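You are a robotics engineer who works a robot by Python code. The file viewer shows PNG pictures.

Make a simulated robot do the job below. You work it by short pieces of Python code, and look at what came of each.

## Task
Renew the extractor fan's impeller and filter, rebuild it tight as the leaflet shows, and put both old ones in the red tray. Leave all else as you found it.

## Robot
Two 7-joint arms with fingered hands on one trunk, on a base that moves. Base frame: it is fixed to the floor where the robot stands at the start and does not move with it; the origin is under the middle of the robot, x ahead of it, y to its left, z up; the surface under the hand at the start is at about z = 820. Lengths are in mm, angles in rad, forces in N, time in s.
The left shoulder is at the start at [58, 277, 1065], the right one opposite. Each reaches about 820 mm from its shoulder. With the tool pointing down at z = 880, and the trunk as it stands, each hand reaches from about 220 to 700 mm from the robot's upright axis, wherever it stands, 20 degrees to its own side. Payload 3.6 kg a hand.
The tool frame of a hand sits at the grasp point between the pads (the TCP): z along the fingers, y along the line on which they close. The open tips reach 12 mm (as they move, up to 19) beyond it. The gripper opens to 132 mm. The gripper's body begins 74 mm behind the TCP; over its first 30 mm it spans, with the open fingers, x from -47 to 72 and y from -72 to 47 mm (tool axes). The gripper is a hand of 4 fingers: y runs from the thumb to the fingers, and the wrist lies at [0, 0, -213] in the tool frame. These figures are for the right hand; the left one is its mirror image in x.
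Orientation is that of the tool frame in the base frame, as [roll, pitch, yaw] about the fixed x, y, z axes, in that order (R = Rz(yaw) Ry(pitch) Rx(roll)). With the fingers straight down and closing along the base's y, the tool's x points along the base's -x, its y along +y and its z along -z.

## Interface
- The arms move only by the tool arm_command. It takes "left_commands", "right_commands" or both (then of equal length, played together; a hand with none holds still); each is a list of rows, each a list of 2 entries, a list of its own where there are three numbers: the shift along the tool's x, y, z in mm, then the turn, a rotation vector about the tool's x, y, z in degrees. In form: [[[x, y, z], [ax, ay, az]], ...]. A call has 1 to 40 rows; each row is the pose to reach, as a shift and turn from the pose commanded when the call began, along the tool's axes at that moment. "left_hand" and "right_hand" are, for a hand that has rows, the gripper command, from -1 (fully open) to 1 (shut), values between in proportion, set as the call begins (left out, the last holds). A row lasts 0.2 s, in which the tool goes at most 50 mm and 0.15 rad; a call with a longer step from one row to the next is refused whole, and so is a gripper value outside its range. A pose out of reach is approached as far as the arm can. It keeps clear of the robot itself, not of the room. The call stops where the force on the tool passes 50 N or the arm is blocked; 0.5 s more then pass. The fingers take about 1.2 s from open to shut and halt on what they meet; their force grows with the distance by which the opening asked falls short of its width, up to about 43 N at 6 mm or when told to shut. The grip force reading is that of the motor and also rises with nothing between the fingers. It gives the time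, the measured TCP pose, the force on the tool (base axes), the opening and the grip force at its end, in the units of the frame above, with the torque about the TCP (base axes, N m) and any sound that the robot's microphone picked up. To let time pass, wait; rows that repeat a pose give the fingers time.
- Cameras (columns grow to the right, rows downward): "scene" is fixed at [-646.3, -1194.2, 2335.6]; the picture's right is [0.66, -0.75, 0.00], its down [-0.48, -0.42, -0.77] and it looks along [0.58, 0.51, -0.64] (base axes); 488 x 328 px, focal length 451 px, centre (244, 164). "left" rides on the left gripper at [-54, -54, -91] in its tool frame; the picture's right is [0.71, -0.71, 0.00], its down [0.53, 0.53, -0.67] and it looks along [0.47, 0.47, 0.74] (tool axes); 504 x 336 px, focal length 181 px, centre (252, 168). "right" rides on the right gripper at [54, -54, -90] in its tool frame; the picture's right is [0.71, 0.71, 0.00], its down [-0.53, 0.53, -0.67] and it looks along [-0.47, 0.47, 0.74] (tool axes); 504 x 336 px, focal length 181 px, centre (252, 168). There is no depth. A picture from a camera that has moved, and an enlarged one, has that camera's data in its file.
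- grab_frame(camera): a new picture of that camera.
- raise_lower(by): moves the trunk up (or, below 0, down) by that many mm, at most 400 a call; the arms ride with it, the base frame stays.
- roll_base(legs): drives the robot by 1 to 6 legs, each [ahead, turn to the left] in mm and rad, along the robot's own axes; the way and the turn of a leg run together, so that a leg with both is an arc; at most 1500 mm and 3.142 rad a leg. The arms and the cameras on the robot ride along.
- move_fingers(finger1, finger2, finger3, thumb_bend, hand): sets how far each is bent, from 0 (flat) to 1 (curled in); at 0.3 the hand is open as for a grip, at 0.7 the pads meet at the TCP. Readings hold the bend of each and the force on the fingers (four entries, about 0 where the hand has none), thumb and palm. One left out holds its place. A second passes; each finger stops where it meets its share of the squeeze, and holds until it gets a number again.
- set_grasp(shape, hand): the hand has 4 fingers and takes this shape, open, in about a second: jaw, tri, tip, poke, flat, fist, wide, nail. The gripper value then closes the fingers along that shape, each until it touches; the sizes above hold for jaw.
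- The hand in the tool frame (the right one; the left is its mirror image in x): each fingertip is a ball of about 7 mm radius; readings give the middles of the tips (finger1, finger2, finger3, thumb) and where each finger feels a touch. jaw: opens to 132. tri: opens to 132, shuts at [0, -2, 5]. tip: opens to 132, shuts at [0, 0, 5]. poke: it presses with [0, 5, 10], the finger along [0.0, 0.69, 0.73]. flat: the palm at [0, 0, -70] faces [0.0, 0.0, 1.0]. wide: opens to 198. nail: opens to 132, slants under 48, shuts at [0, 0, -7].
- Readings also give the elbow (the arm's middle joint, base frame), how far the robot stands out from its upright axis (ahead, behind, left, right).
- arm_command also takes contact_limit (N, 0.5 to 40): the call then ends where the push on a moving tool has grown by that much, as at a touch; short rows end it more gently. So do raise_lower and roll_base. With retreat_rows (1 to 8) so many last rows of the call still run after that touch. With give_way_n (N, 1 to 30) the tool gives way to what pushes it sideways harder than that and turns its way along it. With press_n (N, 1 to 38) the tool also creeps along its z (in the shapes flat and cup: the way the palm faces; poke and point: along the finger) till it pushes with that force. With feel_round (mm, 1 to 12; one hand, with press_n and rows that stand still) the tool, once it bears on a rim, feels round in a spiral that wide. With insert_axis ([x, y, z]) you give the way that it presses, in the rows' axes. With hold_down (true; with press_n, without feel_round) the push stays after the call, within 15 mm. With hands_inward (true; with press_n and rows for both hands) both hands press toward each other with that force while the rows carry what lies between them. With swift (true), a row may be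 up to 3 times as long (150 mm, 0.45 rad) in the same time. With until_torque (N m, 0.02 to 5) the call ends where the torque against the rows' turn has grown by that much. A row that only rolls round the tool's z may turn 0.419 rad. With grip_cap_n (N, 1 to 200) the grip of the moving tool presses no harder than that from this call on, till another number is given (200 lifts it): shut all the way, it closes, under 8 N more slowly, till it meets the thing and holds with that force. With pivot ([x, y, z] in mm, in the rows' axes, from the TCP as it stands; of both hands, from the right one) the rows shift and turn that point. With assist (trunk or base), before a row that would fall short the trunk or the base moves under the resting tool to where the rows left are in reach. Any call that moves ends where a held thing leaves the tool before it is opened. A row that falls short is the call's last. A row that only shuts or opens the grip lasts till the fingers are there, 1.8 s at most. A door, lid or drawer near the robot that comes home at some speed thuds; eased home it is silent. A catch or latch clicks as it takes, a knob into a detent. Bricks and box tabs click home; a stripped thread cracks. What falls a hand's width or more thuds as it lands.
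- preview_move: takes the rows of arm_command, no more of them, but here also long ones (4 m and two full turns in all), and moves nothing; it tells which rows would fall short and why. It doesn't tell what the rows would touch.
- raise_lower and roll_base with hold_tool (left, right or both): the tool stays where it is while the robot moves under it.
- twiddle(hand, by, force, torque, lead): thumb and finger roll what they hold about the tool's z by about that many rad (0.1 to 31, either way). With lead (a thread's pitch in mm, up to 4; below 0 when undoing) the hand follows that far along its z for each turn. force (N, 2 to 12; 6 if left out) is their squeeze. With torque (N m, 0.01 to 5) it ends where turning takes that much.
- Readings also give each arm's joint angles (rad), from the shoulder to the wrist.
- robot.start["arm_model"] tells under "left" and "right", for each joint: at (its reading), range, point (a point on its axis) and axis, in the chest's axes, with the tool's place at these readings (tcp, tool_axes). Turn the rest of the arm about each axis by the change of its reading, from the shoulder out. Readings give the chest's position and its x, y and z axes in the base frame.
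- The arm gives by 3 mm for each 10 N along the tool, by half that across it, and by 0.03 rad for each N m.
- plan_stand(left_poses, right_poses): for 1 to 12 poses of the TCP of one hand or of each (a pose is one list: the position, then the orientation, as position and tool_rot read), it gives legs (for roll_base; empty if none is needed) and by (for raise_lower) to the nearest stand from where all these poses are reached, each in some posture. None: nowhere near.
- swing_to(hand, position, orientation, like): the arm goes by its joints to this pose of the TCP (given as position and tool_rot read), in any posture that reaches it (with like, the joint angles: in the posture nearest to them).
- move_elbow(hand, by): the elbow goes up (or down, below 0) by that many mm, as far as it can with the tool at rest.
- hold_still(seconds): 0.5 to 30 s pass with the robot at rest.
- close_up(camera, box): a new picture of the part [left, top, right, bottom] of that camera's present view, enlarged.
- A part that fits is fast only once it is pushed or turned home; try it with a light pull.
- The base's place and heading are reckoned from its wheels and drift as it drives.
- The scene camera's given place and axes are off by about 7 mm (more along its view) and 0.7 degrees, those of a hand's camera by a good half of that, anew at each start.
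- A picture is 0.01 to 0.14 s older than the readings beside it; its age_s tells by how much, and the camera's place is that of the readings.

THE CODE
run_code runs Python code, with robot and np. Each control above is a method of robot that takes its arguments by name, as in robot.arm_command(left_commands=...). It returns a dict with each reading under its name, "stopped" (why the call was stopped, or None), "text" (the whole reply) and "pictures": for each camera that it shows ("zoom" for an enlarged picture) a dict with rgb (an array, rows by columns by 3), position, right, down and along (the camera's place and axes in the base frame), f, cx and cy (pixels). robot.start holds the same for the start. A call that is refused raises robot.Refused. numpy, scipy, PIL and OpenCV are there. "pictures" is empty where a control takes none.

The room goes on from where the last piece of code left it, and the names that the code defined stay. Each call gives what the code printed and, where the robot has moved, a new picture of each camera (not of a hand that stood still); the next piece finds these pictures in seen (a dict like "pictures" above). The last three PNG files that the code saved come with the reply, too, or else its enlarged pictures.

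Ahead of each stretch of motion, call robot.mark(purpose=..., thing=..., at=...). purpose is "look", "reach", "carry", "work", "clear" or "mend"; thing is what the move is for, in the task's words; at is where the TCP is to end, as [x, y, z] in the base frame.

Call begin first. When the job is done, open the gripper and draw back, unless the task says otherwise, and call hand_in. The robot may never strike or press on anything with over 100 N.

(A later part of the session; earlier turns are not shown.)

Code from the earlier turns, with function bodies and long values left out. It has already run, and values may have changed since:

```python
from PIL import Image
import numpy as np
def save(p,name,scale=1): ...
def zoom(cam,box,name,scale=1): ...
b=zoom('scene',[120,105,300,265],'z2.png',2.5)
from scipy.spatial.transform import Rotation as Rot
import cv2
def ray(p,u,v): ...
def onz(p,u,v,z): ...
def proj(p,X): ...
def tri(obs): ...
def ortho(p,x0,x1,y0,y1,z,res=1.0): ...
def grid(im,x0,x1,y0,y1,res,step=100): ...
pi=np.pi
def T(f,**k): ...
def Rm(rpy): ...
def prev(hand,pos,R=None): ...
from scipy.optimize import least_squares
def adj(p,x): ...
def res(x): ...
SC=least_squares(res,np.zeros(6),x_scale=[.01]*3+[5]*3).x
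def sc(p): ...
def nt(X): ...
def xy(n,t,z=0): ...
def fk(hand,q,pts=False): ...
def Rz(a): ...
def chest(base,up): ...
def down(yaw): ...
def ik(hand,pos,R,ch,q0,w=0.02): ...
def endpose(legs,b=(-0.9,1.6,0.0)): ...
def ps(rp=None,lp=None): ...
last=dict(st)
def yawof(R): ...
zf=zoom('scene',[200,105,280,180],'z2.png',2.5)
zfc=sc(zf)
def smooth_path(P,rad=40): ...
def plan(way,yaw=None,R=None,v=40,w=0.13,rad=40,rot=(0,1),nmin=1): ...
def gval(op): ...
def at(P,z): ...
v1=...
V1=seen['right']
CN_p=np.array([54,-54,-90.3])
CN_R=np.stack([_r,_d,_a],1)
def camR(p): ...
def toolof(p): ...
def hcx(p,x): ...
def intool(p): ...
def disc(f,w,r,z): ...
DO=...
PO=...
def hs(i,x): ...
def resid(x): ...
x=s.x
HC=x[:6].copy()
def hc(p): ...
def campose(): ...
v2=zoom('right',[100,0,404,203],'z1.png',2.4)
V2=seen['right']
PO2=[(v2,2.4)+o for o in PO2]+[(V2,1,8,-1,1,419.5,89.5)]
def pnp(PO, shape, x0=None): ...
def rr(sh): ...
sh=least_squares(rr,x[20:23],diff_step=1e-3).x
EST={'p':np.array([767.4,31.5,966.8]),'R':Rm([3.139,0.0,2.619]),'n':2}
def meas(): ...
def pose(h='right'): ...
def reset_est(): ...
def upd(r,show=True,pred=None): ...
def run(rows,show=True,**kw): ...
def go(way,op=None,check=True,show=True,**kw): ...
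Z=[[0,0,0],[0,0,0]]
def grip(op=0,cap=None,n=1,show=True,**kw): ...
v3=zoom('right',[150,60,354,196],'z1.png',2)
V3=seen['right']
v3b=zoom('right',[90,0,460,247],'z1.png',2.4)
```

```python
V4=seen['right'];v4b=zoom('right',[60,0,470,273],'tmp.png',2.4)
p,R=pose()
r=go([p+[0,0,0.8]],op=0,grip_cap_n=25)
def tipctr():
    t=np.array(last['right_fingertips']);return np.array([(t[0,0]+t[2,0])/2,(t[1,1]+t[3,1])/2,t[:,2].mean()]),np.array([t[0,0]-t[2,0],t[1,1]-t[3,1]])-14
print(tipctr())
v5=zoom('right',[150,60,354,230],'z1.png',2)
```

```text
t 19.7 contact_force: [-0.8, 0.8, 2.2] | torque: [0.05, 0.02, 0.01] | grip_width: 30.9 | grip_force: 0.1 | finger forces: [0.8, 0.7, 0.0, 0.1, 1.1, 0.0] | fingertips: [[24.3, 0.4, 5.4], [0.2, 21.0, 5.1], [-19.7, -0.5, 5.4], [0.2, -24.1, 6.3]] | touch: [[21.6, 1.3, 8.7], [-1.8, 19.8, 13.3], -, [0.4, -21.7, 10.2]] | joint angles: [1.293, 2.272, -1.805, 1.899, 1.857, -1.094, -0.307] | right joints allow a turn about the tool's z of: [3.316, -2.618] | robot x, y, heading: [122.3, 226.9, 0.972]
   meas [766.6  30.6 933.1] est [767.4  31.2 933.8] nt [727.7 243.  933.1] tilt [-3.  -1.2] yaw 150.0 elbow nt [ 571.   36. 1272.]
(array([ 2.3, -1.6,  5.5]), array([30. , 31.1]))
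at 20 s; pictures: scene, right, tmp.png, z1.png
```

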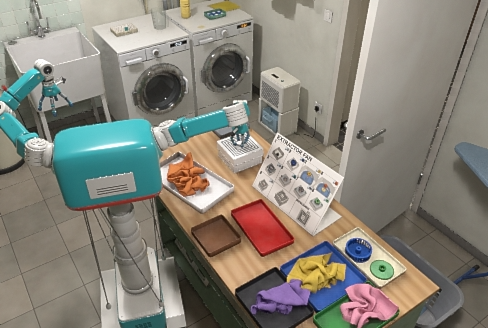

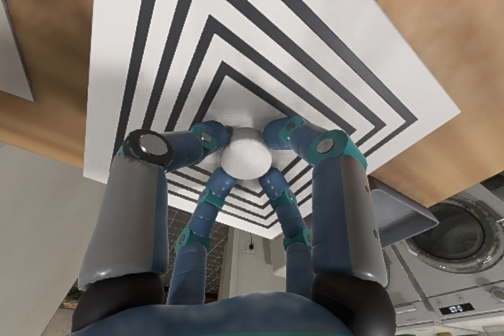

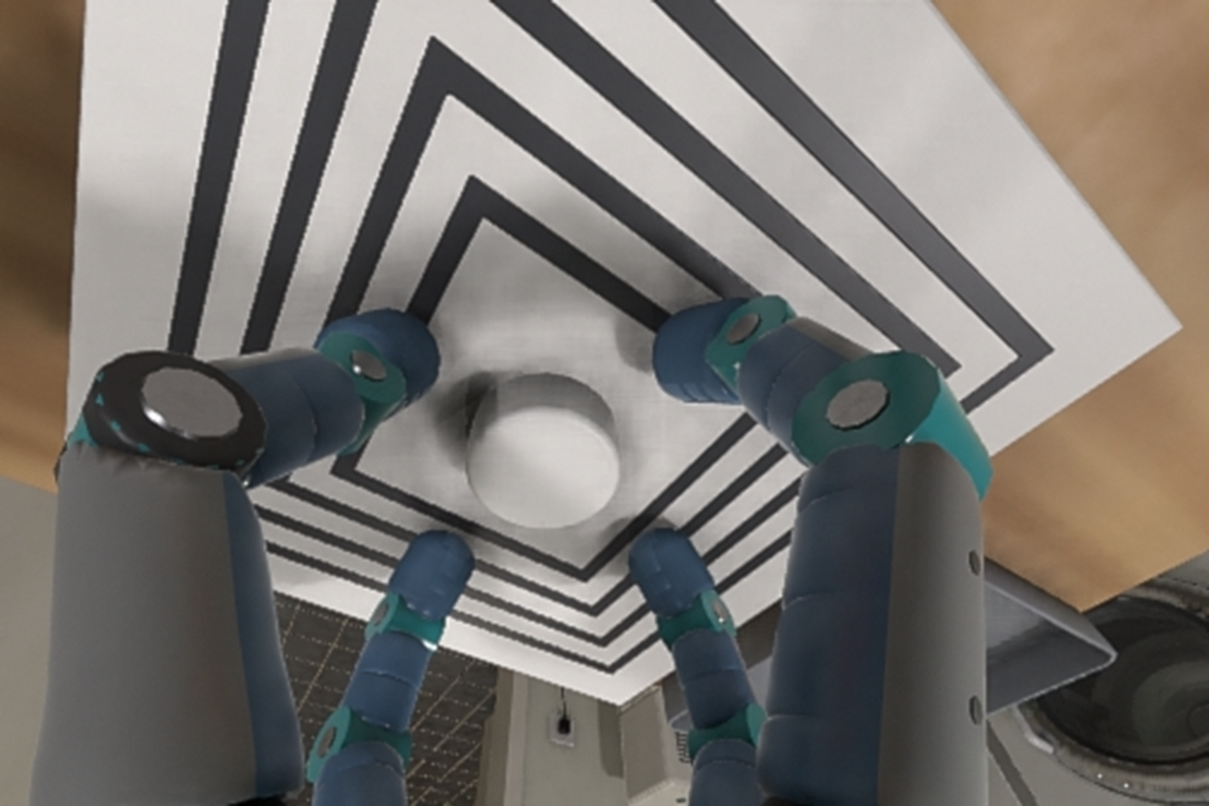

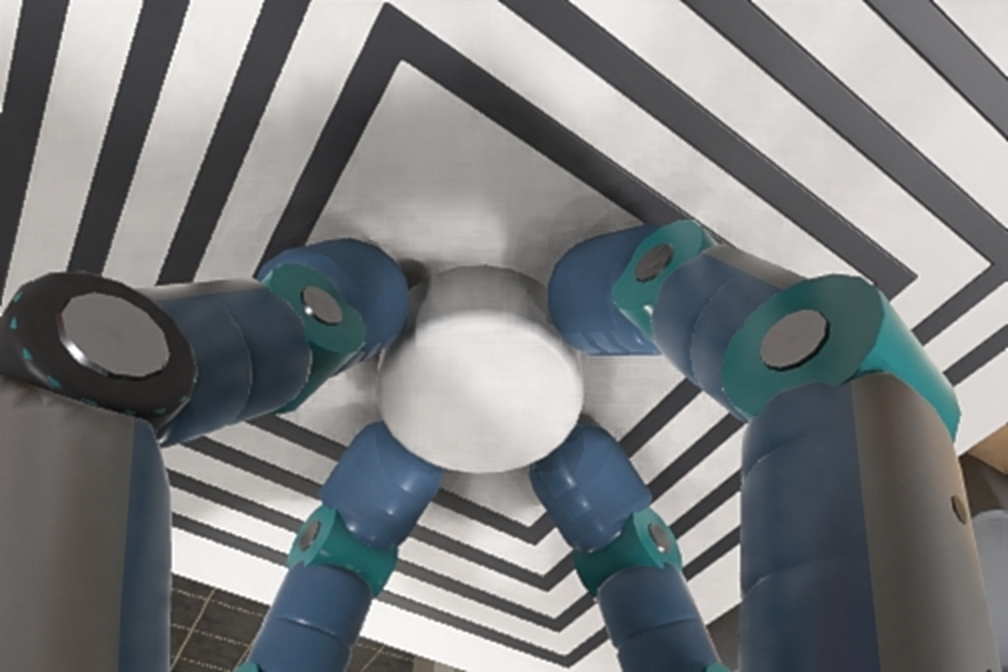

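```python
r=run([Z]*3)
print(tipctr())
def heldctr():
    p,R=pose();c_,_=tipctr();return p+R@c_
KN=heldctr();print(KN)
V5=robot.grab_frame(camera='right')['pictures']['right'];v5b=zoom('right',[60,0,470,273],'z1.png',2.4)
P_cov=pose();C_cov=tipctr()
robot.mark(purpose='work',thing='fan cover',at=(pose()[0]+[0,0,8]).round().tolist())
r=go([pose()[0]+[0,0,8]],v=2,contact_limit=14)
print(tipctr())
zf2=zoom('scene',[200,105,280,180],'z2.png',2.5)
```

```text
t 20.8 contact_force: [2.5, -0.3, -0.7] | mean force: [1.4, -0.66, 0.87] | torque: [0.0, 0.01, 0.04] | grip_width: 29.4 | grip_force: 25.0 | finger forces: [22.3, 19.5, 21.2, 0.1, 24.4, 0.0] | fingertips: [[22.4, -0.2, 4.5], [-0.4, 14.4, 4.2], [-14.3, 0.0, 4.4], [-0.2, -22.1, 5.0]] | touch: [[20.1, -0.6, 3.3], [1.1, 10.8, 4.0], [-10.5, -1.0, 3.7], [0.8, -19.0, 4.9]] | joint angles: [1.292, 2.269, -1.806, 1.895, 1.855, -1.093, -0.307] | right joints allow a turn about the tool's z of: [3.316, -2.618] | robot x, y, heading: [122.3, 226.9, 0.972]
   meas [770.2  30.8 931.9] est [768.3  31.  933.2] nt [731.1 244.1 931.9] tilt [-3.  -1.3] yaw 150.1 elbow nt [ 571.   37. 1275.]
(array([ 4. , -3.9,  4.5]), array([22.7, 22.5]))
[762.9  29.7 928.7]
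t 22.4 contact_force: [-0.2, 0.3, -1.8] | torque: [0.0, -0.02, 0.02] | grip_width: 29.0 | grip_force: 24.4 | finger forces: [22.9, 19.2, 20.3, 0.0, 25.0, 0.0] | fingertips: [[22.4, -0.2, 4.5], [-0.4, 14.4, 4.2], [-14.3, 0.0, 4.4], [-0.2, -22.1, 5.0]] | touch: [[19.7, -0.5, 3.8], [0.8, 11.3, 4.2], [-10.3, -1.0, 3.7], [0.7, -19.4, 5.4]] | joint angles: [1.295, 2.283, -1.784, 1.899, 1.862, -1.119, -0.311] | right joints allow a turn about the tool's z of: [3.316, -2.618] | robot x, y, heading: [122.3, 226.9, 0.972] | heard: pop
   meas [768.9  31.  939.9] est [768.4  31.  940.9] nt [729.8 244.  939.9] tilt [-3.  -1.2] yaw 150.0 elbow nt [ 570.   34. 1274.]
(array([ 4. , -3.9,  4.5]), array([22.7, 22.5]))
at 22 s; pictures: scene, right, z1.png, z2.png
```

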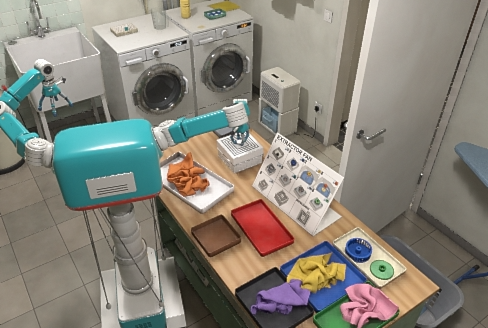

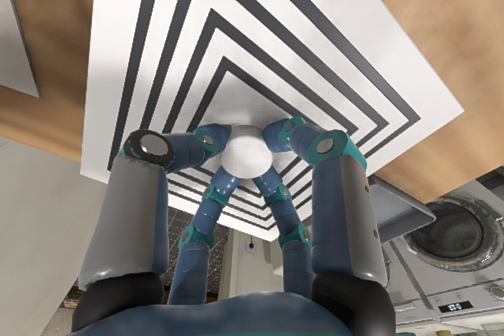

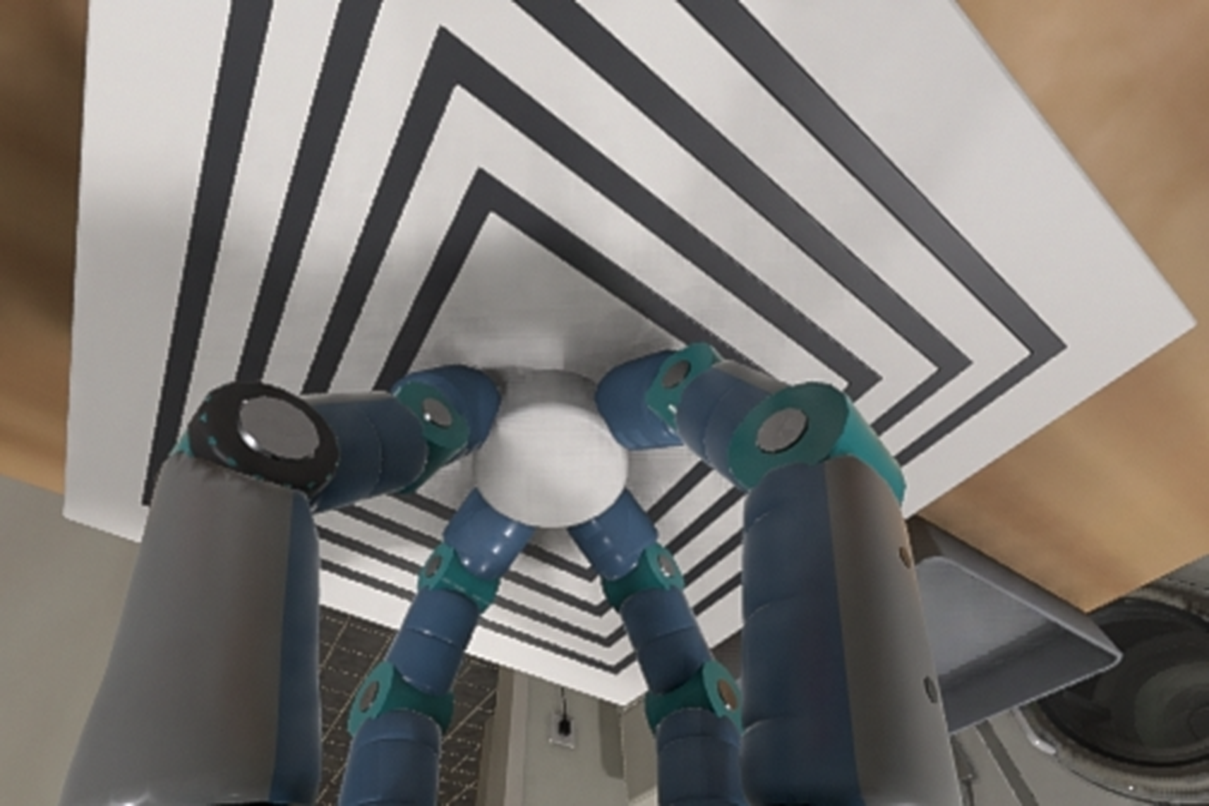

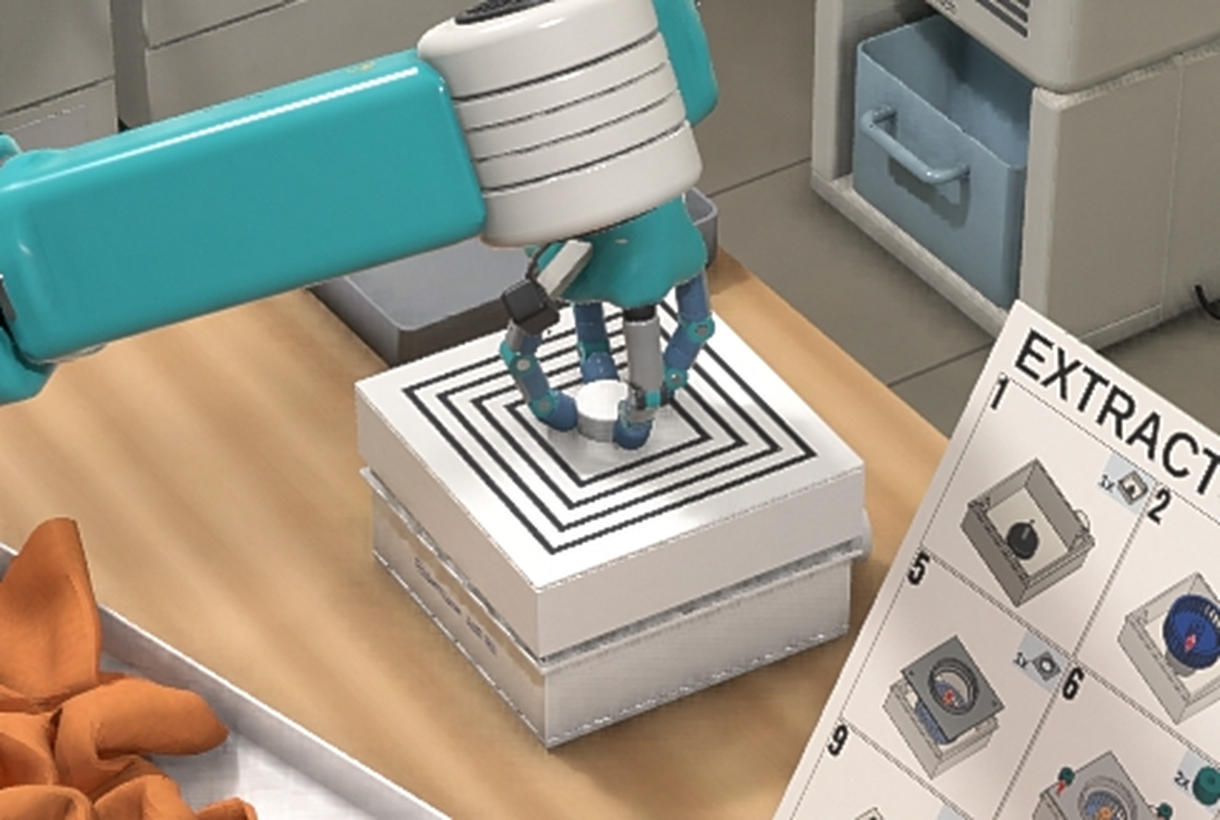

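```python
FAN=np.array([764.3,30.3,0])
print('cloth tip',[nt(onz(zfc,62/2.5,520/2.5,z)) for z in (850,880)])
COV=xy(630,508)
robot.mark(purpose='carry',thing='fan cover',at=at(COV,880).round().tolist())
p,R=pose()
r=go([at(p,1010),at(COV,1010),at(COV,897)],rad=[22,60])
r=go([at(COV,865)],v=4,contact_limit=4)
zf3=zoom('scene',[185,105,280,180],'z1.png',2.5)
```

```text
cloth tip [array([514.1, 406.7, 850. ]), array([497.9, 371.7, 880. ])]
t 25.6 contact_force: [-1.1, -0.8, -2.0] | torque: [-0.02, 0.02, 0.0] | grip_width: 29.0 | grip_force: 24.8 | finger forces: [24.2, 19.7, 19.5, 0.0, 25.4, 0.0] | fingertips: [[22.4, -0.2, 4.5], [-0.4, 14.4, 4.2], [-14.3, 0.0, 4.4], [-0.2, -22.1, 5.0]] | touch: [[19.5, -0.9, 4.3], [0.1, 11.4, 4.0], [-9.2, -0.9, 3.4], [1.4, -19.3, 5.0]] | joint angles: [1.232, 1.553, -1.463, 1.782, 1.679, -1.213, 0.394] | right joints allow a turn about the tool's z of: [2.618, -3.316] | robot x, y, heading: [122.3, 226.9, 0.972]
   meas [747.3 312.3 896.5] est [746.8 312.4 896.9] nt [630.7 508.1 896.5] tilt [ 2.  -0.5] yaw 150.1 elbow nt [ 643.  235. 1207.]
t 27.7 contact_force: [0.9, -1.5, 0.5] | torque: [-0.03, 0.08, -0.03] | grip_width: 29.5 | grip_force: 25.1 | finger forces: [24.7, 19.0, 19.2, 0.0, 27.3, 0.1] | fingertips: [[22.4, -0.2, 4.5], [-0.4, 14.4, 4.2], [-14.3, 0.0, 4.4], [-0.1, -22.2, 4.1]] | touch: [[20.2, -0.9, 3.5], [0.8, 11.0, 3.9], [-10.2, -0.7, 3.7], [1.5, -19.7, 4.8]] | joint angles: [1.196, 1.527, -1.471, 1.765, 1.656, -1.175, 0.4] | right joints allow a turn about the tool's z of: [2.618, -3.316] | robot x, y, heading: [122.3, 226.9, 0.972] | stopped in row 8 (right hand): the force on the tool changed by as much as was asked; the commanded pose now lies on the row's line, as far along as the tool got
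   meas [747.4 312.3 876.3] est [747.4 312.3 876.3] nt [630.8 508.2 876.3] tilt [-0.8 -1.4] yaw 150.1 elbow nt [ 644.  243. 1201.]
at 28 s; pictures: scene, right, z1.png
```

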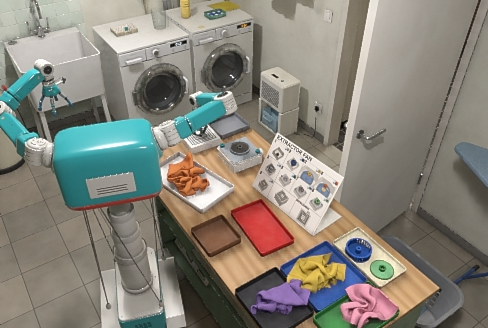

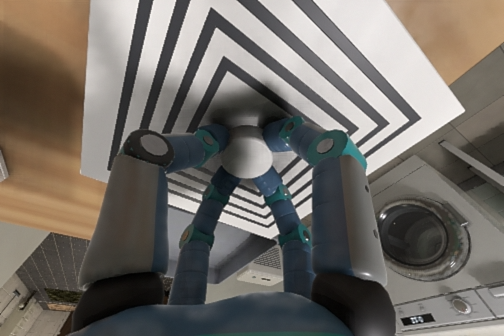

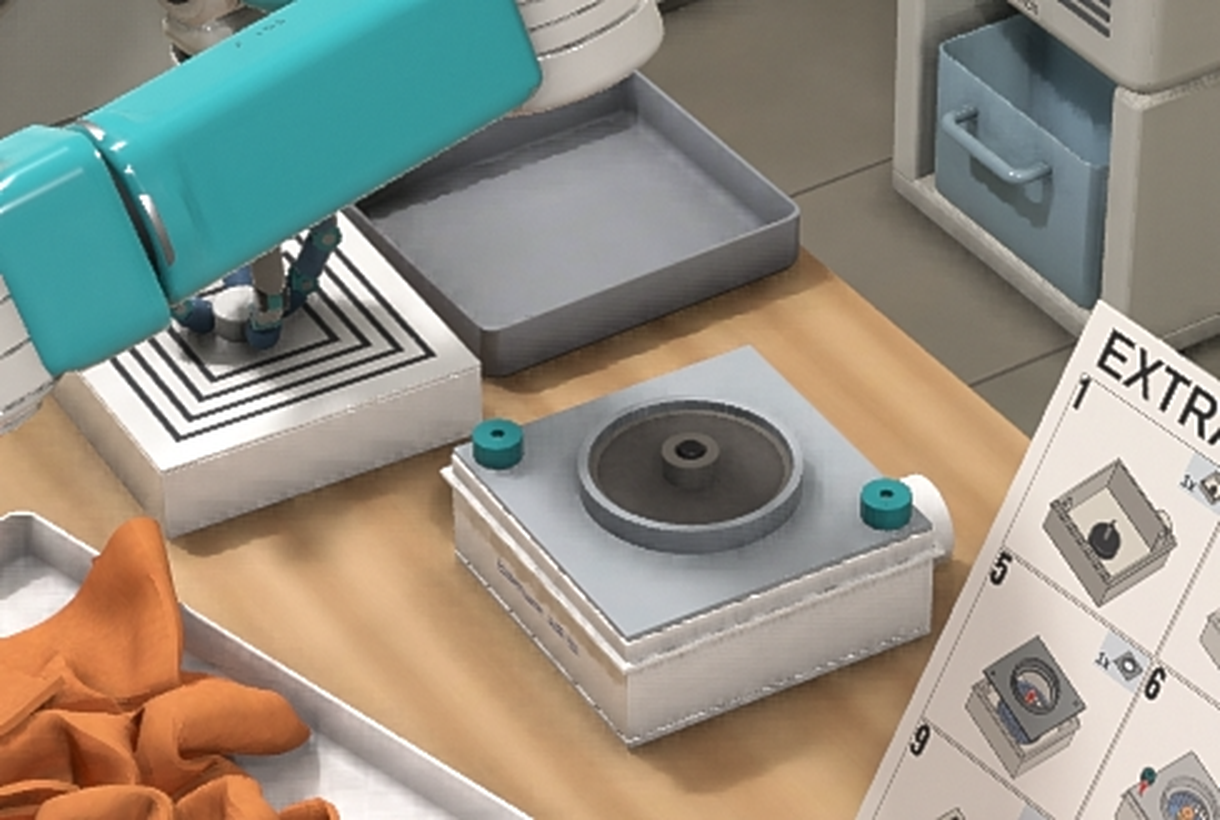

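```python
COVC=heldctr();COVZ=pose()[0][2];print(COVC,nt(COVC),nt(FAN))
zf4=zoom('scene',[215,132,269,168],'z1.png',2.5)
# shift the scene camera so that the cover's pattern centre (z 921.5) falls on the felt centre
Pc=np.mean([onz(zfc,u/2.5,v/2.5,921.5) for u,v in [(358,398),(672,288),(865,473),(542,596)]],0)
SC[3:5]+=(FAN-Pc)[:2];print('shift',FAN-Pc)
q=sc(zf3);zfc=sc(zf)
print('base',[ (z,nt((onz(zfc,373/2.5,550/2.5,z)+onz(zfc,848/2.5,633/2.5,z))/2)) for z in (820,825,830)])
for z in (880,885,890,895):
    P=[onz(q,u/2.5,v/2.5,z) for u,v in [(453,449),(750,346),(932,521),(627,637)]]
    print('plate',z,nt(np.mean(P,0)),[round(np.linalg.norm(P[i]-P[(i+1)%4]),1) for i in range(4)])
for z in (895,900,905,910,915): print('hub',z,nt(onz(q,689/2.5,451/2.5,z)),'collar',nt(onz(q,689/2.5,463/2.5,z)),'nuts',nt(onz(q,497/2.5,433/2.5,z)),nt(onz(q,886/2.5,493/2.5,z)))
```

```text
[741.9 310.9 872. ] [625.9 505.3 872. ] [725.6 242.    0. ]
shift [   3.7    2.6 -921.5]
base [(820, array([729.2, 249.5, 820. ])), (825, array([725.9, 244.3, 825. ])), (830, array([722.6, 239.1, 830. ]))]
plate 880 [733.3 254.9 880. ] [np.float64(167.6), np.float64(165.3), np.float64(168.3), np.float64(167.5)]
plate 885 [729.8 249.5 885. ] [np.float64(167.0), np.float64(164.7), np.float64(167.8), np.float64(166.9)]
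plate 890 [726.3 244.  890. ] [np.float64(166.4), np.float64(164.2), np.float64(167.2), np.float64(166.3)]
plate 895 [722.8 238.6 895. ] [np.float64(165.8), np.float64(163.6), np.float64(166.6), np.float64(165.7)]
hub 895 [736.9 261.6 895. ] collar [731.7 253.7 895. ] nuts [667.2 324.4 895. ] [797.3 182.7 895. ]
hub 900 [733.3 256.1 900. ] collar [728.2 248.2 900. ] nuts [663.9 318.7 900. ] [793.6 177.5 900. ]
hub 905 [729.8 250.6 905. ] collar [724.7 242.8 905. ] nuts [660.6 313.  905. ] [789.8 172.3 905. ]
hub 910 [726.3 245.2 910. ] collar [721.2 237.3 910. ] nuts [657.3 307.3 910. ] [786.1 167.1 910. ]
hub 915 [722.7 239.7 915. ] collar [717.6 231.8 915. ] nuts [654.  301.6 915. ] [782.3 161.8 915. ]
at 28 s; pictures: z1.png
```

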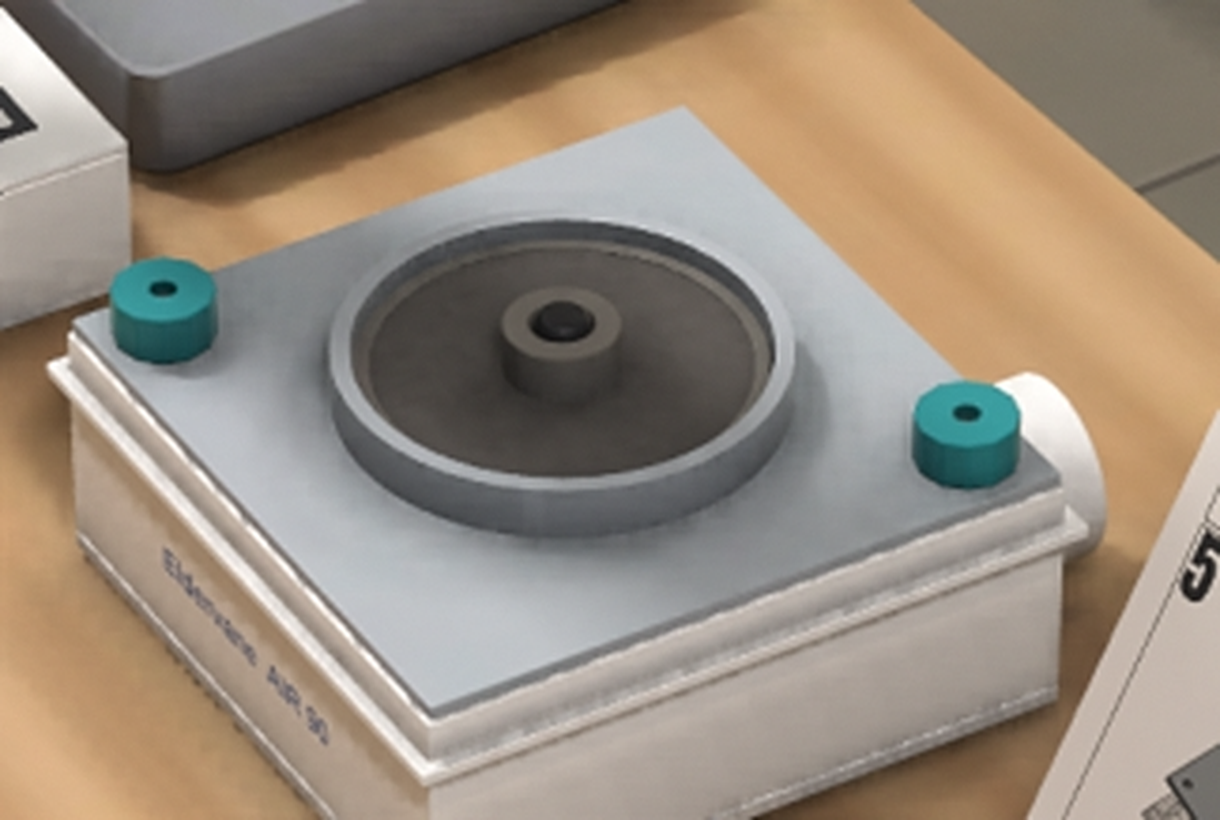

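```python
PO3=[(v3b,2.4)+o for o in [(0,-1,-1,447,223),(1,-1,-1,436,179),(2,-1,-1,412,94),(3,-1,-1,399,35),(0,1,1,550,601),(1,1,1,552,619),(3,1,1,563,658),(5,1,1,571,692),(7,1,1,579,722),(8,1,1,591,758),(7,-1,1,1042,364),(6,-1,1,1004,371),(5,-1,1,944,383),(8,-1,1,1175,341),(0,1,-1,309,495)]]
PO4=[(v4b,2.4)+o for o in [(0,-1,-1,484,217),(1,-1,-1,472,175),(2,-1,-1,446,95),(3,-1,-1,433,35),(0,1,1,583,566),(1,1,1,585,582),(3,1,1,595,617),(5,1,1,603,648),(7,1,1,610,674),(8,1,1,620,707),(7,-1,1,1055,349),(6,-1,1,1018,355),(5,-1,1,961,366),(8,-1,1,1183,327),(0,1,-1,354,469),(1,1,-1,330,473)]]
PO5=[(v5b,2.4)+o for o in [(0,-1,-1,492,211),(1,-1,-1,480,167),(2,-1,-1,455,86),(3,-1,-1,441,25),(1,1,1,591,582),(3,1,1,602,617),(5,1,1,609,647),(7,1,1,616,673),(8,1,1,626,706),(7,-1,1,1066,347),(6,-1,1,1029,353),(5,-1,1,972,363),(3,-1,1,882,379),(8,-1,1,1196,324),(8,1,-1,64,515),(7,1,-1,141,504)]]
views=[(PO,V1,[764.6,30.6,999.5],[3.139,-0.001,2.618]),(PO2,V2,[767.6,31.7,966.7],[3.139,0.001,2.618]),(PO3,V3,[768.9,31.7,941.3],[3.1416,-0.002,2.62]),(PO4,V4,[768.1,31.7,933.7],[3.1416,0,2.618]),(PO5,V5,[770.2,30.8,931.9],[3.1416,-0.002,2.62])]
def rr(sh): return np.concatenate([pnp(v[0],sh)[2].ravel() for v in views])
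sh=least_squares(rr,sh,diff_step=1e-3).x;print(sh,np.abs(rr(sh)).max())
PN=[pnp(v[0],sh) for v in views]
def rs(x):
    # x: cam rot(3), cam pos(3), yaw, scale, centre(3)
    out=[]
    Rct=CN_R@Rot.from_rotvec(x[:3]).as_matrix();pct=CN_p+CN_R@x[3:6]
    for (Rr,tt,_),v in zip(PN,views):
        Rw=Rz(x[6])@Rr;pw=x[8:11]+Rz(x[6])@tt*x[7]
        Rt=Rw@Rct.T;pt=pw-Rt@pct
        pc,Rc=toolof(v[1])
        out+=[(pt-np.array(v[2]))/0.8,(pt-pc)/0.8,Rot.from_matrix(Rt@Rc.T).as_rotvec()/0.003,Rot.from_matrix(Rt@Rm(v[3]).T).as_rotvec()/0.003]
        if v[1] is V4: out+=[(Rt.T@(x[8:11]-pt)-[2.3,-1.6,12.2])/np.array([.8,.8,.6])]
        if v[1] is V5: out+=[(Rt.T@(x[8:11]-pt)-[4,-3.9,11.5])/np.array([.8,.8,1.5])]
    for p,k,f,j,u,v in DO:
        X=disc(f,x[11+(j%2)]+(x[21] if f=='t' else 0),x[13+2*j],x[14+2*j]);q=hcx(intool(p),x[:6])
        o,d=ray(q,u/k,v/k);out.append(np.cross(np.array(X)-o,d)/1.2)
    return np.concatenate(out+[x[:3]/0.005,x[3:6]/2.5,[(x[7]-1)/0.015,x[21]/1.0]])
s=least_squares(rs,np.r_[HC,-0.32,1,764.3,30.3,921.5,x[6:16],0],x_scale=np.r_[[.005]*3,1,1,1,.01,.01,[1]*14]);y=s.x
sd=np.sqrt(np.diag(np.linalg.inv(s.jac.T@s.jac)))
print(y[:3]*1000,y[3:6],sd[:3]*1000,sd[3:6],np.degrees(y[6]),round(y[7],4),y[8:11],y[11:],s.cost*2,len(s.fun))
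HC=y[:6].copy();FYAW=y[6]
def cam(p,T=None):
    # camera from the filtered tool pose and the picture's own pose
    if T is None: T=pose()
    pc,Rc=toolof(p);w=0.3
    pt=T[0]*(1-w)+pc*w;Rt=T[1]@Rot.from_rotvec(w*Rot.from_matrix(T[1].T@Rc).as_rotvec()).as_matrix()
    q=dict(p);M=Rt@CN_R@Rot.from_rotvec(HC[:3]).as_matrix();q['right'],q['down'],q['along']=M.T
    q['position']=pt+Rt@(CN_p+CN_R@HC[3:6]);q['T']=(pt,Rt);return q
def look(box,name='z1.png',k=2.4):
    return cam(zoom('right',box,name,k))
robot.mark(purpose='clear',thing='fan cover',at=at(pose()[0],940).round().tolist())
r=grip(52,show=False)
robot.mark(purpose='reach',thing='old filter',at=at(FAN,913).round().tolist())
r=go([at(pose()[0],965),at(FAN,965),at(FAN,945)],rad=[45,18])
w1=look([60,0,440,253])
```

```text
[31.8 12.   4.6] 0.7089588921389334
[3.6 3.6 4.1] [ 3.1 -0.8  5. ] [0.9 2.9 3.2] [0.5 0.6 1. ] -18.425252205440295 1.0163 [764.4  30.1 921.1] [  7.9   7.9  49.6 -14.5  56.6 -40.6  68.8 -15.8  58.5 -42.   -0.4] 69.31571877414754 107
t 32.1 contact_force: [0.2, 0.3, 0.0] | torque: [0.02, 0.06, -0.02] | grip_width: 52.6 | grip_force: 0.2 | finger forces: [0.0, 0.1, 0.0, 0.1, 0.0, 0.0] | fingertips: [[33.0, 0.8, 5.0], [0.1, 32.2, 4.9], [-32.7, -0.3, 5.4], [0.0, -32.6, 5.4]] | joint angles: [1.138, 2.293, -1.676, 1.929, 1.911, -1.059, -0.319] | right joints allow a turn about the tool's z of: [3.316, -2.618] | robot x, y, heading: [122.3, 226.9, 0.972]
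   meas [763.5  31.6 943.5] est [764.   30.7 944.5] nt [724.5 243.1 943.5] tilt [3.  1.3] yaw 150.1 elbow nt [ 566.   41. 1291.]
at 32 s; pictures: scene, right, z1.png
```

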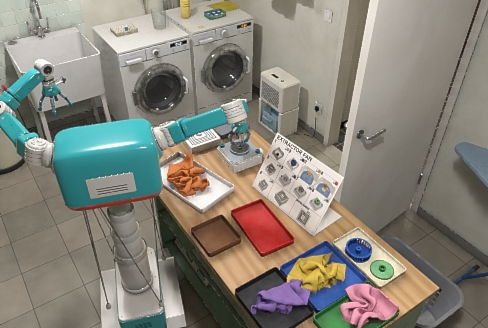

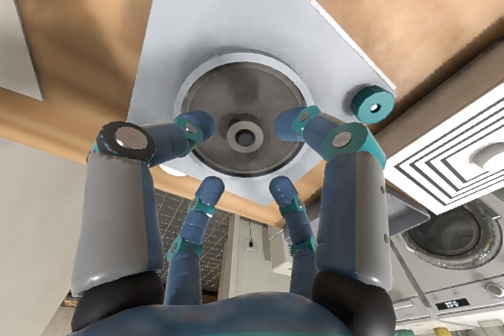

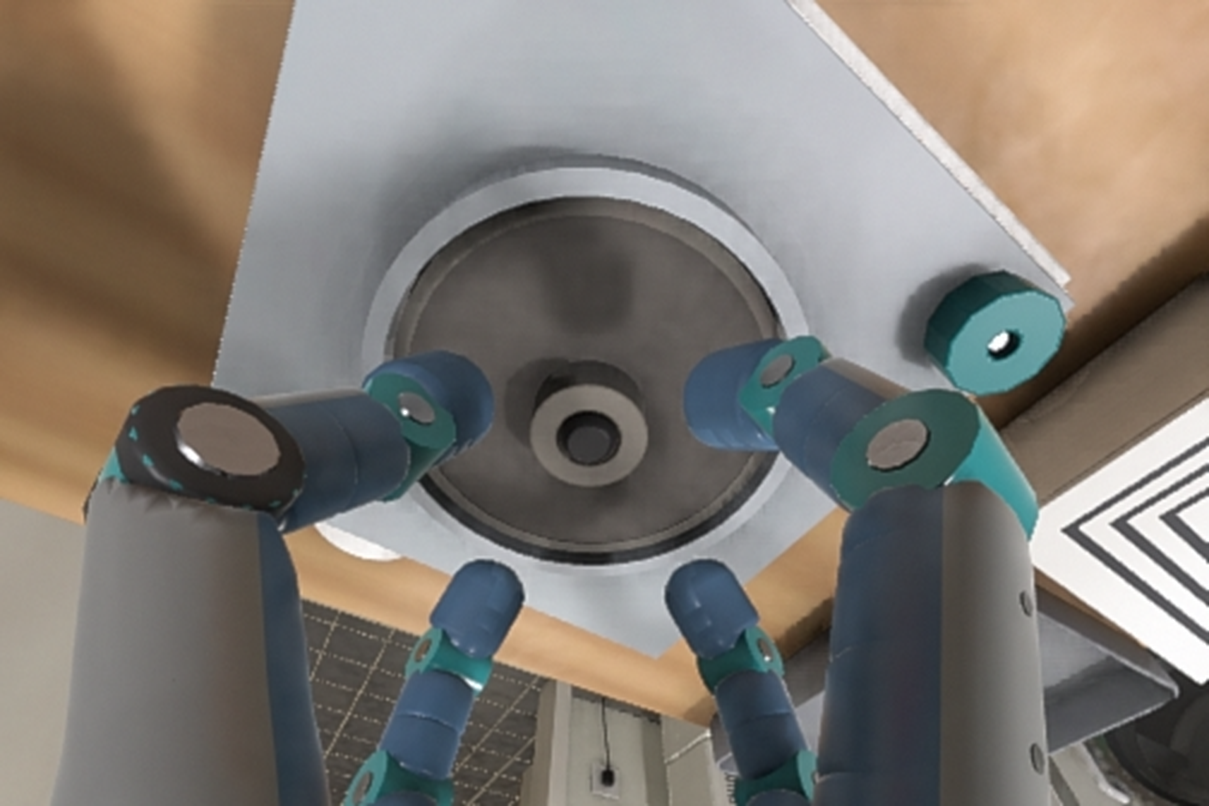

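```python
def circ(c,r,z,n=90):
    a=np.linspace(0,2*pi,n);return np.stack([c[0]+r*np.cos(a),c[1]+r*np.sin(a),np.full(n,z)],1)
def overlay(q,curves,name='z1.png',k=2.4,col=(255,0,0)):
    im=cv2.resize(np.asarray(q['rgb']).astype(np.uint8),None,fx=k,fy=k,interpolation=cv2.INTER_CUBIC)
    for cu in curves:
        uv=proj(q,np.atleast_2d(cu))*k-0.5
        if len(uv)==1: cv2.drawMarker(im,tuple(uv[0].round().astype(int).tolist()),col,cv2.MARKER_CROSS,12,1)
        else:
            for a in uv: cv2.circle(im,tuple((a*16).round().astype(int).tolist()),16,col,-1,cv2.LINE_AA,4)
    Image.fromarray(im).save(name)
def fitc(q,pts,z,k=2.4):
    P=np.array([onz(q,u/k,v/k,z)[:2] for u,v in pts]);A=np.c_[2*P,np.ones(len(P))]
    s_=np.linalg.lstsq(A,(P**2).sum(1),rcond=None)[0];r_=np.sqrt(s_[2]+s_[0]**2+s_[1]**2)
    return s_[:2],round(r_,2),round(float(np.abs(np.linalg.norm(P-s_[:2],axis=1)-r_).max()),2)
def sq(c,h,z,yaw=None,n=25):
    if yaw is None: yaw=FYAW
    u=np.linspace(-h,h,n);P=np.concatenate([np.c_[u,u*0+h],np.c_[u,u*0-h],np.c_[u*0+h,u],np.c_[u*0-h,u]])
    P=np.c_[P,np.zeros(len(P))]@Rz(yaw).T;return P+[c[0],c[1],z]
def loc(P): return (Rz(FYAW).T@(at(P,0)-at(FAN,0)))[:2]
def wor(a,b,z=0): return at(FAN,z)+Rz(FYAW)@np.array([a,b,0.])
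for z in (909,912,915): print('hub',z,fitc(w1,[(531,437),(649,437),(590,384),(590,487)],z))
for z in (902,905,908): print('collar',z,fitc(w1,[(590,196),(590,565),(415,290),(770,300),(440,505),(740,508)],z),'nut',loc(onz(w1,1004/2.4,343/2.4,z)))
for z in (889,891.5,894): print('plate',z,loc(onz(w1,657/2.4,659/2.4,z)),loc(onz(w1,1075/2.4,304/2.4,z)),loc(onz(w1,214/2.4,385/2.4,z)),loc(onz(w1,786/2.4,2/2.4,z)))
overlay(w1,[circ(FAN,14,912,40),circ(FAN,50,905),circ(FAN,55,905),sq(FAN,84,891.5),circ(wor(-68,68),12.5,905.5,30)])
```

```text
hub 909 (array([767.4,  30.3]), np.float64(14.66), 0.14)
hub 912 (array([765.6,  29.9]), np.float64(14.3), 0.13)
hub 915 (array([763.7,  29.5]), np.float64(13.93), 0.13)
collar 902 (array([767.4,  30.4]), np.float64(50.8), 0.64) nut [-67.9  69.5]
collar 905 (array([765.6,  30. ]), np.float64(49.62), 0.63) nut [-67.8  67. ]
collar 908 (array([763.9,  29.6]), np.float64(48.43), 0.61) nut [-67.7  64.5]
plate 889 [88.2 86.4] [-83.6  85.7] [ 54.8 -85.4] [-83.6 -12.2]
plate 891.5 [85.5 84.2] [-83.3  83.5] [ 52.7 -84.5] [-83.3 -12.6]
plate 894 [82.9 82. ] [-82.9  81.3] [ 50.6 -83.7] [-82.9 -13.1]
at 32 s; pictures: z1.png
```

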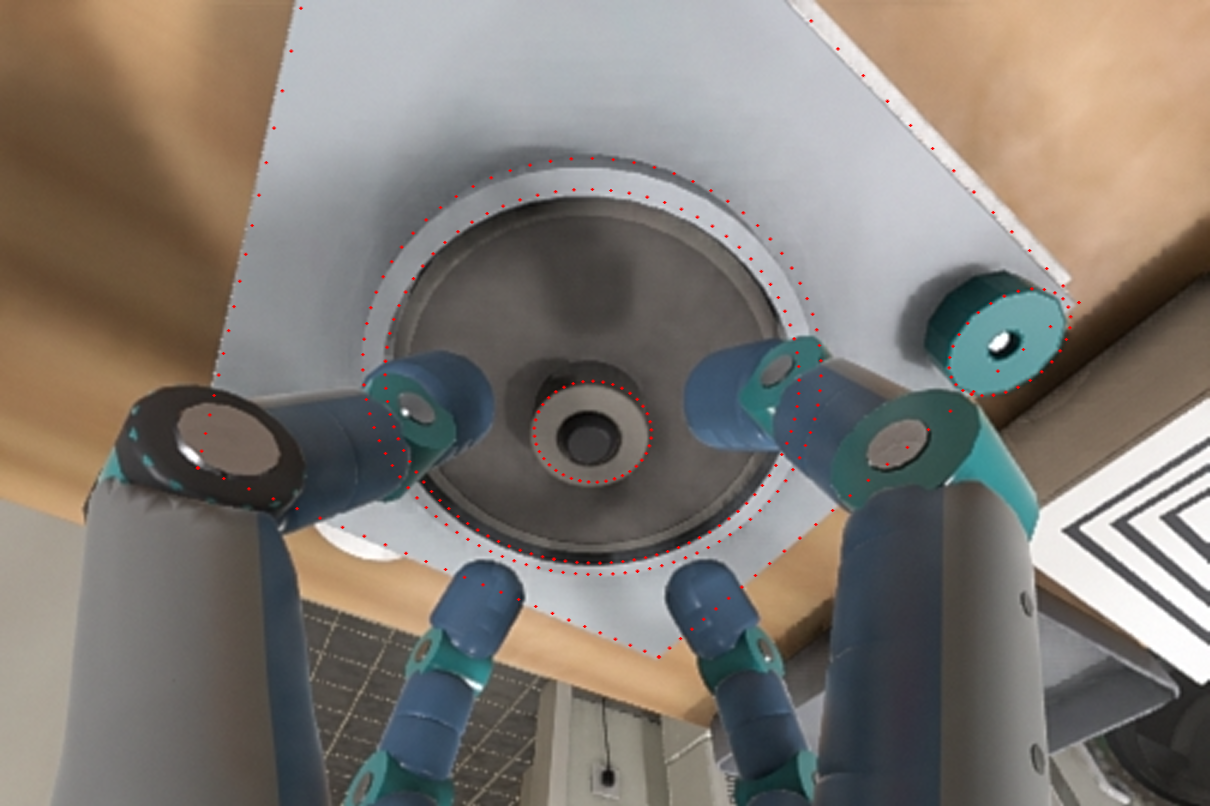

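```python
r=go([at(FAN+[0.5,0,0],913.5)],v=6,contact_limit=3)
r=grip(0,cap=15,n=3)
print(tipctr(),heldctr());FILZ=pose()[0][2]
w2=look([150,60,354,196],'z1.png',2)
robot.mark(purpose='work',thing='old filter',at=(pose()[0]+[0,0,12]).round().tolist())
r=go([pose()[0]+[0,0,12]],v=3,contact_limit=12)
zf5=zoom('scene',[215,132,269,168],'z2.png',2.5)
```

```text
t 34.2 contact_force: [0.4, 0.6, -0.1] | torque: [0.0, 0.0, -0.03] | grip_width: 52.6 | grip_force: 0.0 | finger forces: [0.0, 0.0, 0.1, 0.0, 0.1, 0.0] | fingertips: [[33.0, 0.8, 5.0], [0.1, 32.2, 4.9], [-32.7, -0.3, 5.4], [0.0, -32.6, 5.4]] | joint angles: [1.108, 2.243, -1.742, 1.918, 1.892, -0.958, -0.311] | right joints allow a turn about the tool's z of: [3.316, -2.618] | robot x, y, heading: [122.3, 226.9, 0.972]
   meas [763.9  29.6 912.8] est [764.6  30.1 913.3] nt [725.4 241.2 912.8] tilt [ 2.  -0.5] yaw 150.1 elbow nt [ 575.   48. 1286.]
t 36.4 contact_force: [-0.3, 0.1, 0.1] | mean force: [-0.19, 0.0, 0.1] | torque: [0.02, 0.0, 0.02] | grip_width: 22.7 | grip_force: 15.2 | finger forces: [13.2, 12.8, 13.3, 0.0, 13.3, 0.0] | fingertips: [[16.9, 0.8, 5.6], [-0.1, 16.8, 3.8], [-16.7, 0.5, 4.9], [0.1, -15.7, 4.6]] | touch: [[13.7, 0.1, 5.2], [0.6, 14.1, 3.9], [-12.8, -0.5, 5.5], [0.2, -13.0, 5.6]] | joint angles: [1.108, 2.241, -1.74, 1.916, 1.892, -0.96, -0.311] | right joints allow a turn about the tool's z of: [3.316, -2.618] | robot x, y, heading: [122.3, 226.9, 0.972]
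   meas [764.3  29.8 912.8] est [764.5  30.  913.2] nt [725.7 241.5 912.8] tilt [ 2.  -0.5] yaw 150.1 elbow nt [ 575.   48. 1287.]
(array([0.1, 0.6, 4.7]), array([19.6, 18.5])) [764.7  30.6 908.5]
t 37.9 contact_force: [0.0, 0.6, 0.6] | torque: [0.01, -0.02, 0.02] | grip_width: 22.7 | grip_force: 15.3 | finger forces: [13.1, 12.9, 13.4, 0.0, 13.3, 0.0] | fingertips: [[16.9, 0.8, 5.6], [-0.1, 16.8, 3.8], [-16.7, 0.5, 4.9], [0.1, -15.7, 4.6]] | touch: [[13.9, 0.1, 4.3], [0.5, 14.1, 4.0], [-12.9, 0.1, 4.5], [-0.1, -13.2, 5.4]] | joint angles: [1.114, 2.264, -1.712, 1.922, 1.901, -0.995, -0.316] | right joints allow a turn about the tool's z of: [3.316, -2.618] | robot x, y, heading: [122.3, 226.9, 0.972]
   meas [765.   28.7 924.9] est [764.6  29.7 925.1] nt [726.7 240.7 924.9] tilt [3.  1.3] yaw 150.1 elbow nt [ 570.   46. 1288.]
at 38 s; pictures: scene, right, z1.png, z2.png
```

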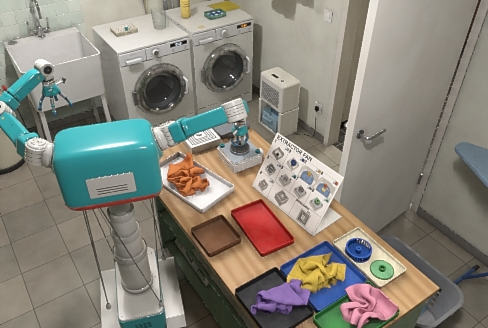

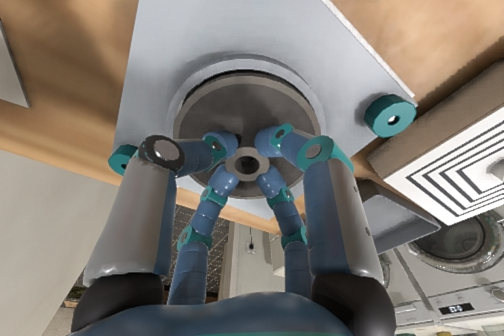

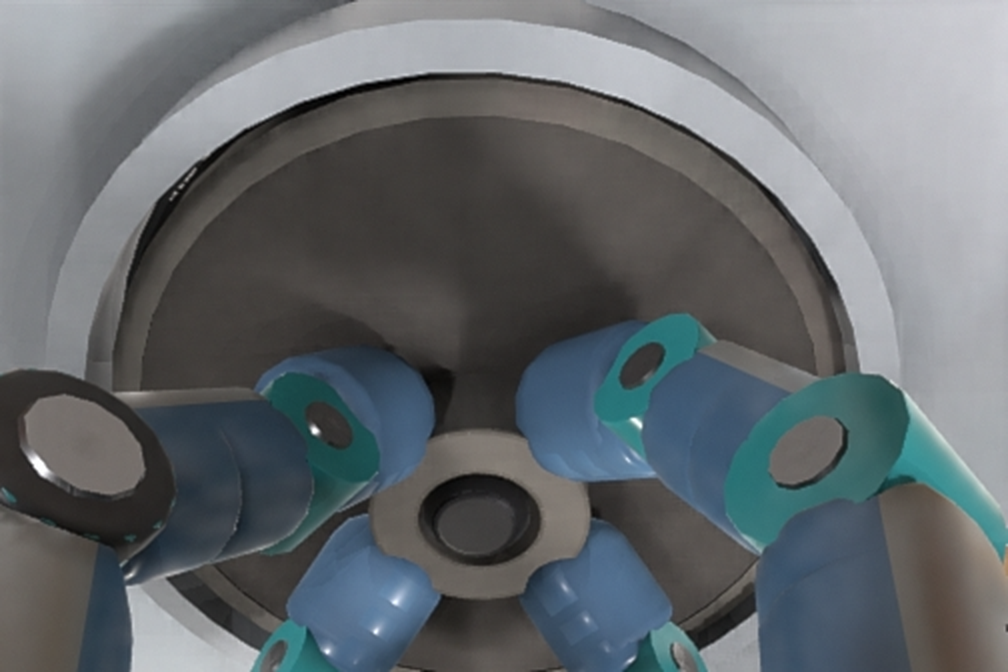

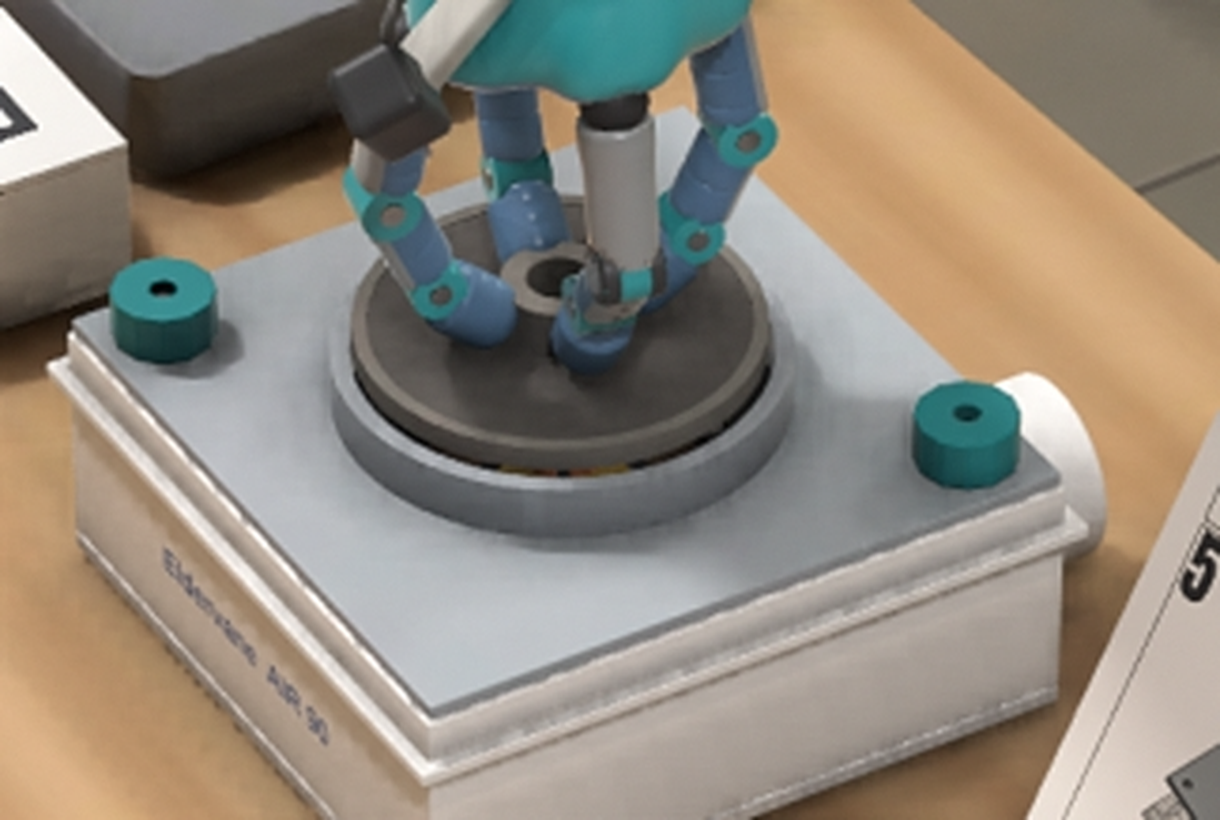

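```python
bb=sc(b)
RC=[nt(onz(bb,u/2.5,v/2.5,850)) for u,v in [(718,545),(872,484),(1043,688),(880,760)]];print(RC,np.mean(RC,0))
RF=xy(541,-160)
p,R=pose()
way=[at(p,975),xy(560,150,975),at(RF,960),at(RF,868)]
rows=plan(way,rad=[22,90,55]);print(len(rows),robot.preview_move(right_commands=rows)['text'])
robot.mark(purpose='carry',thing='old filter',at=at(RF,847).round().tolist())
r=go(way,rad=[22,90,55])
w3=look([0,0,504,336],'z1.png',2)
zr1=zoom('scene',[205,170,310,260],'z2.png',2)
```

```text
[array([468.8, -78.3, 850. ]), array([628.7, -90. , 850. ]), array([ 607.9, -369.1,  850. ]), array([ 449.6, -356.4,  850. ])] [ 538.8 -223.5  850. ]
17 right hand would fall short: row 5, 6, 7, 8, 9, 10, 11, 12, 13, 14, 15, 16, 17 (row 5: joint 2 at its end (1 is at the shoulder); short by 35.0 mm and 0.0 rad; another posture of the arm reaches the last pose; with assist the robot looks for a place from which the rows are in reach)
right fingertips at the last pose, as now bent (base frame): [[458.0, -295.0, 864.0], [481.0, -288.0, 865.0], [487.0, -311.0, 864.0], [465.0, -317.0, 864.0]]
Traceback (most recent call last):
  File "code30", line 8, in <module>
    r=go(way,rad=[22,90,55])
  File "code20", line 31, in go
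    if 'every row is in reach' not in t: raise RuntimeError('PREVIEW '+t)
                                         ^^^^^^^^^^^^^^^^^^^^^^^^^^^^^^^^
RuntimeError: PREVIEW right hand would fall short: row 5, 6, 7, 8, 9, 10, 11, 12, 13, 14, 15, 16, 17 (row 5: joint 2 at its end (1 is at the shoulder); short by 35.0 mm and 0.0 rad; another posture of the arm reaches the last pose; with assist the robot looks for a place from which the rows are in reach)
right fingertips at the last pose, as now bent (base frame): [[458.0, -295.0, 864.0], [481.0, -288.0, 865.0], [487.0, -311.0, 864.0], [465.0, -317.0, 864.0]]
at 38 s; pictures: scene
```

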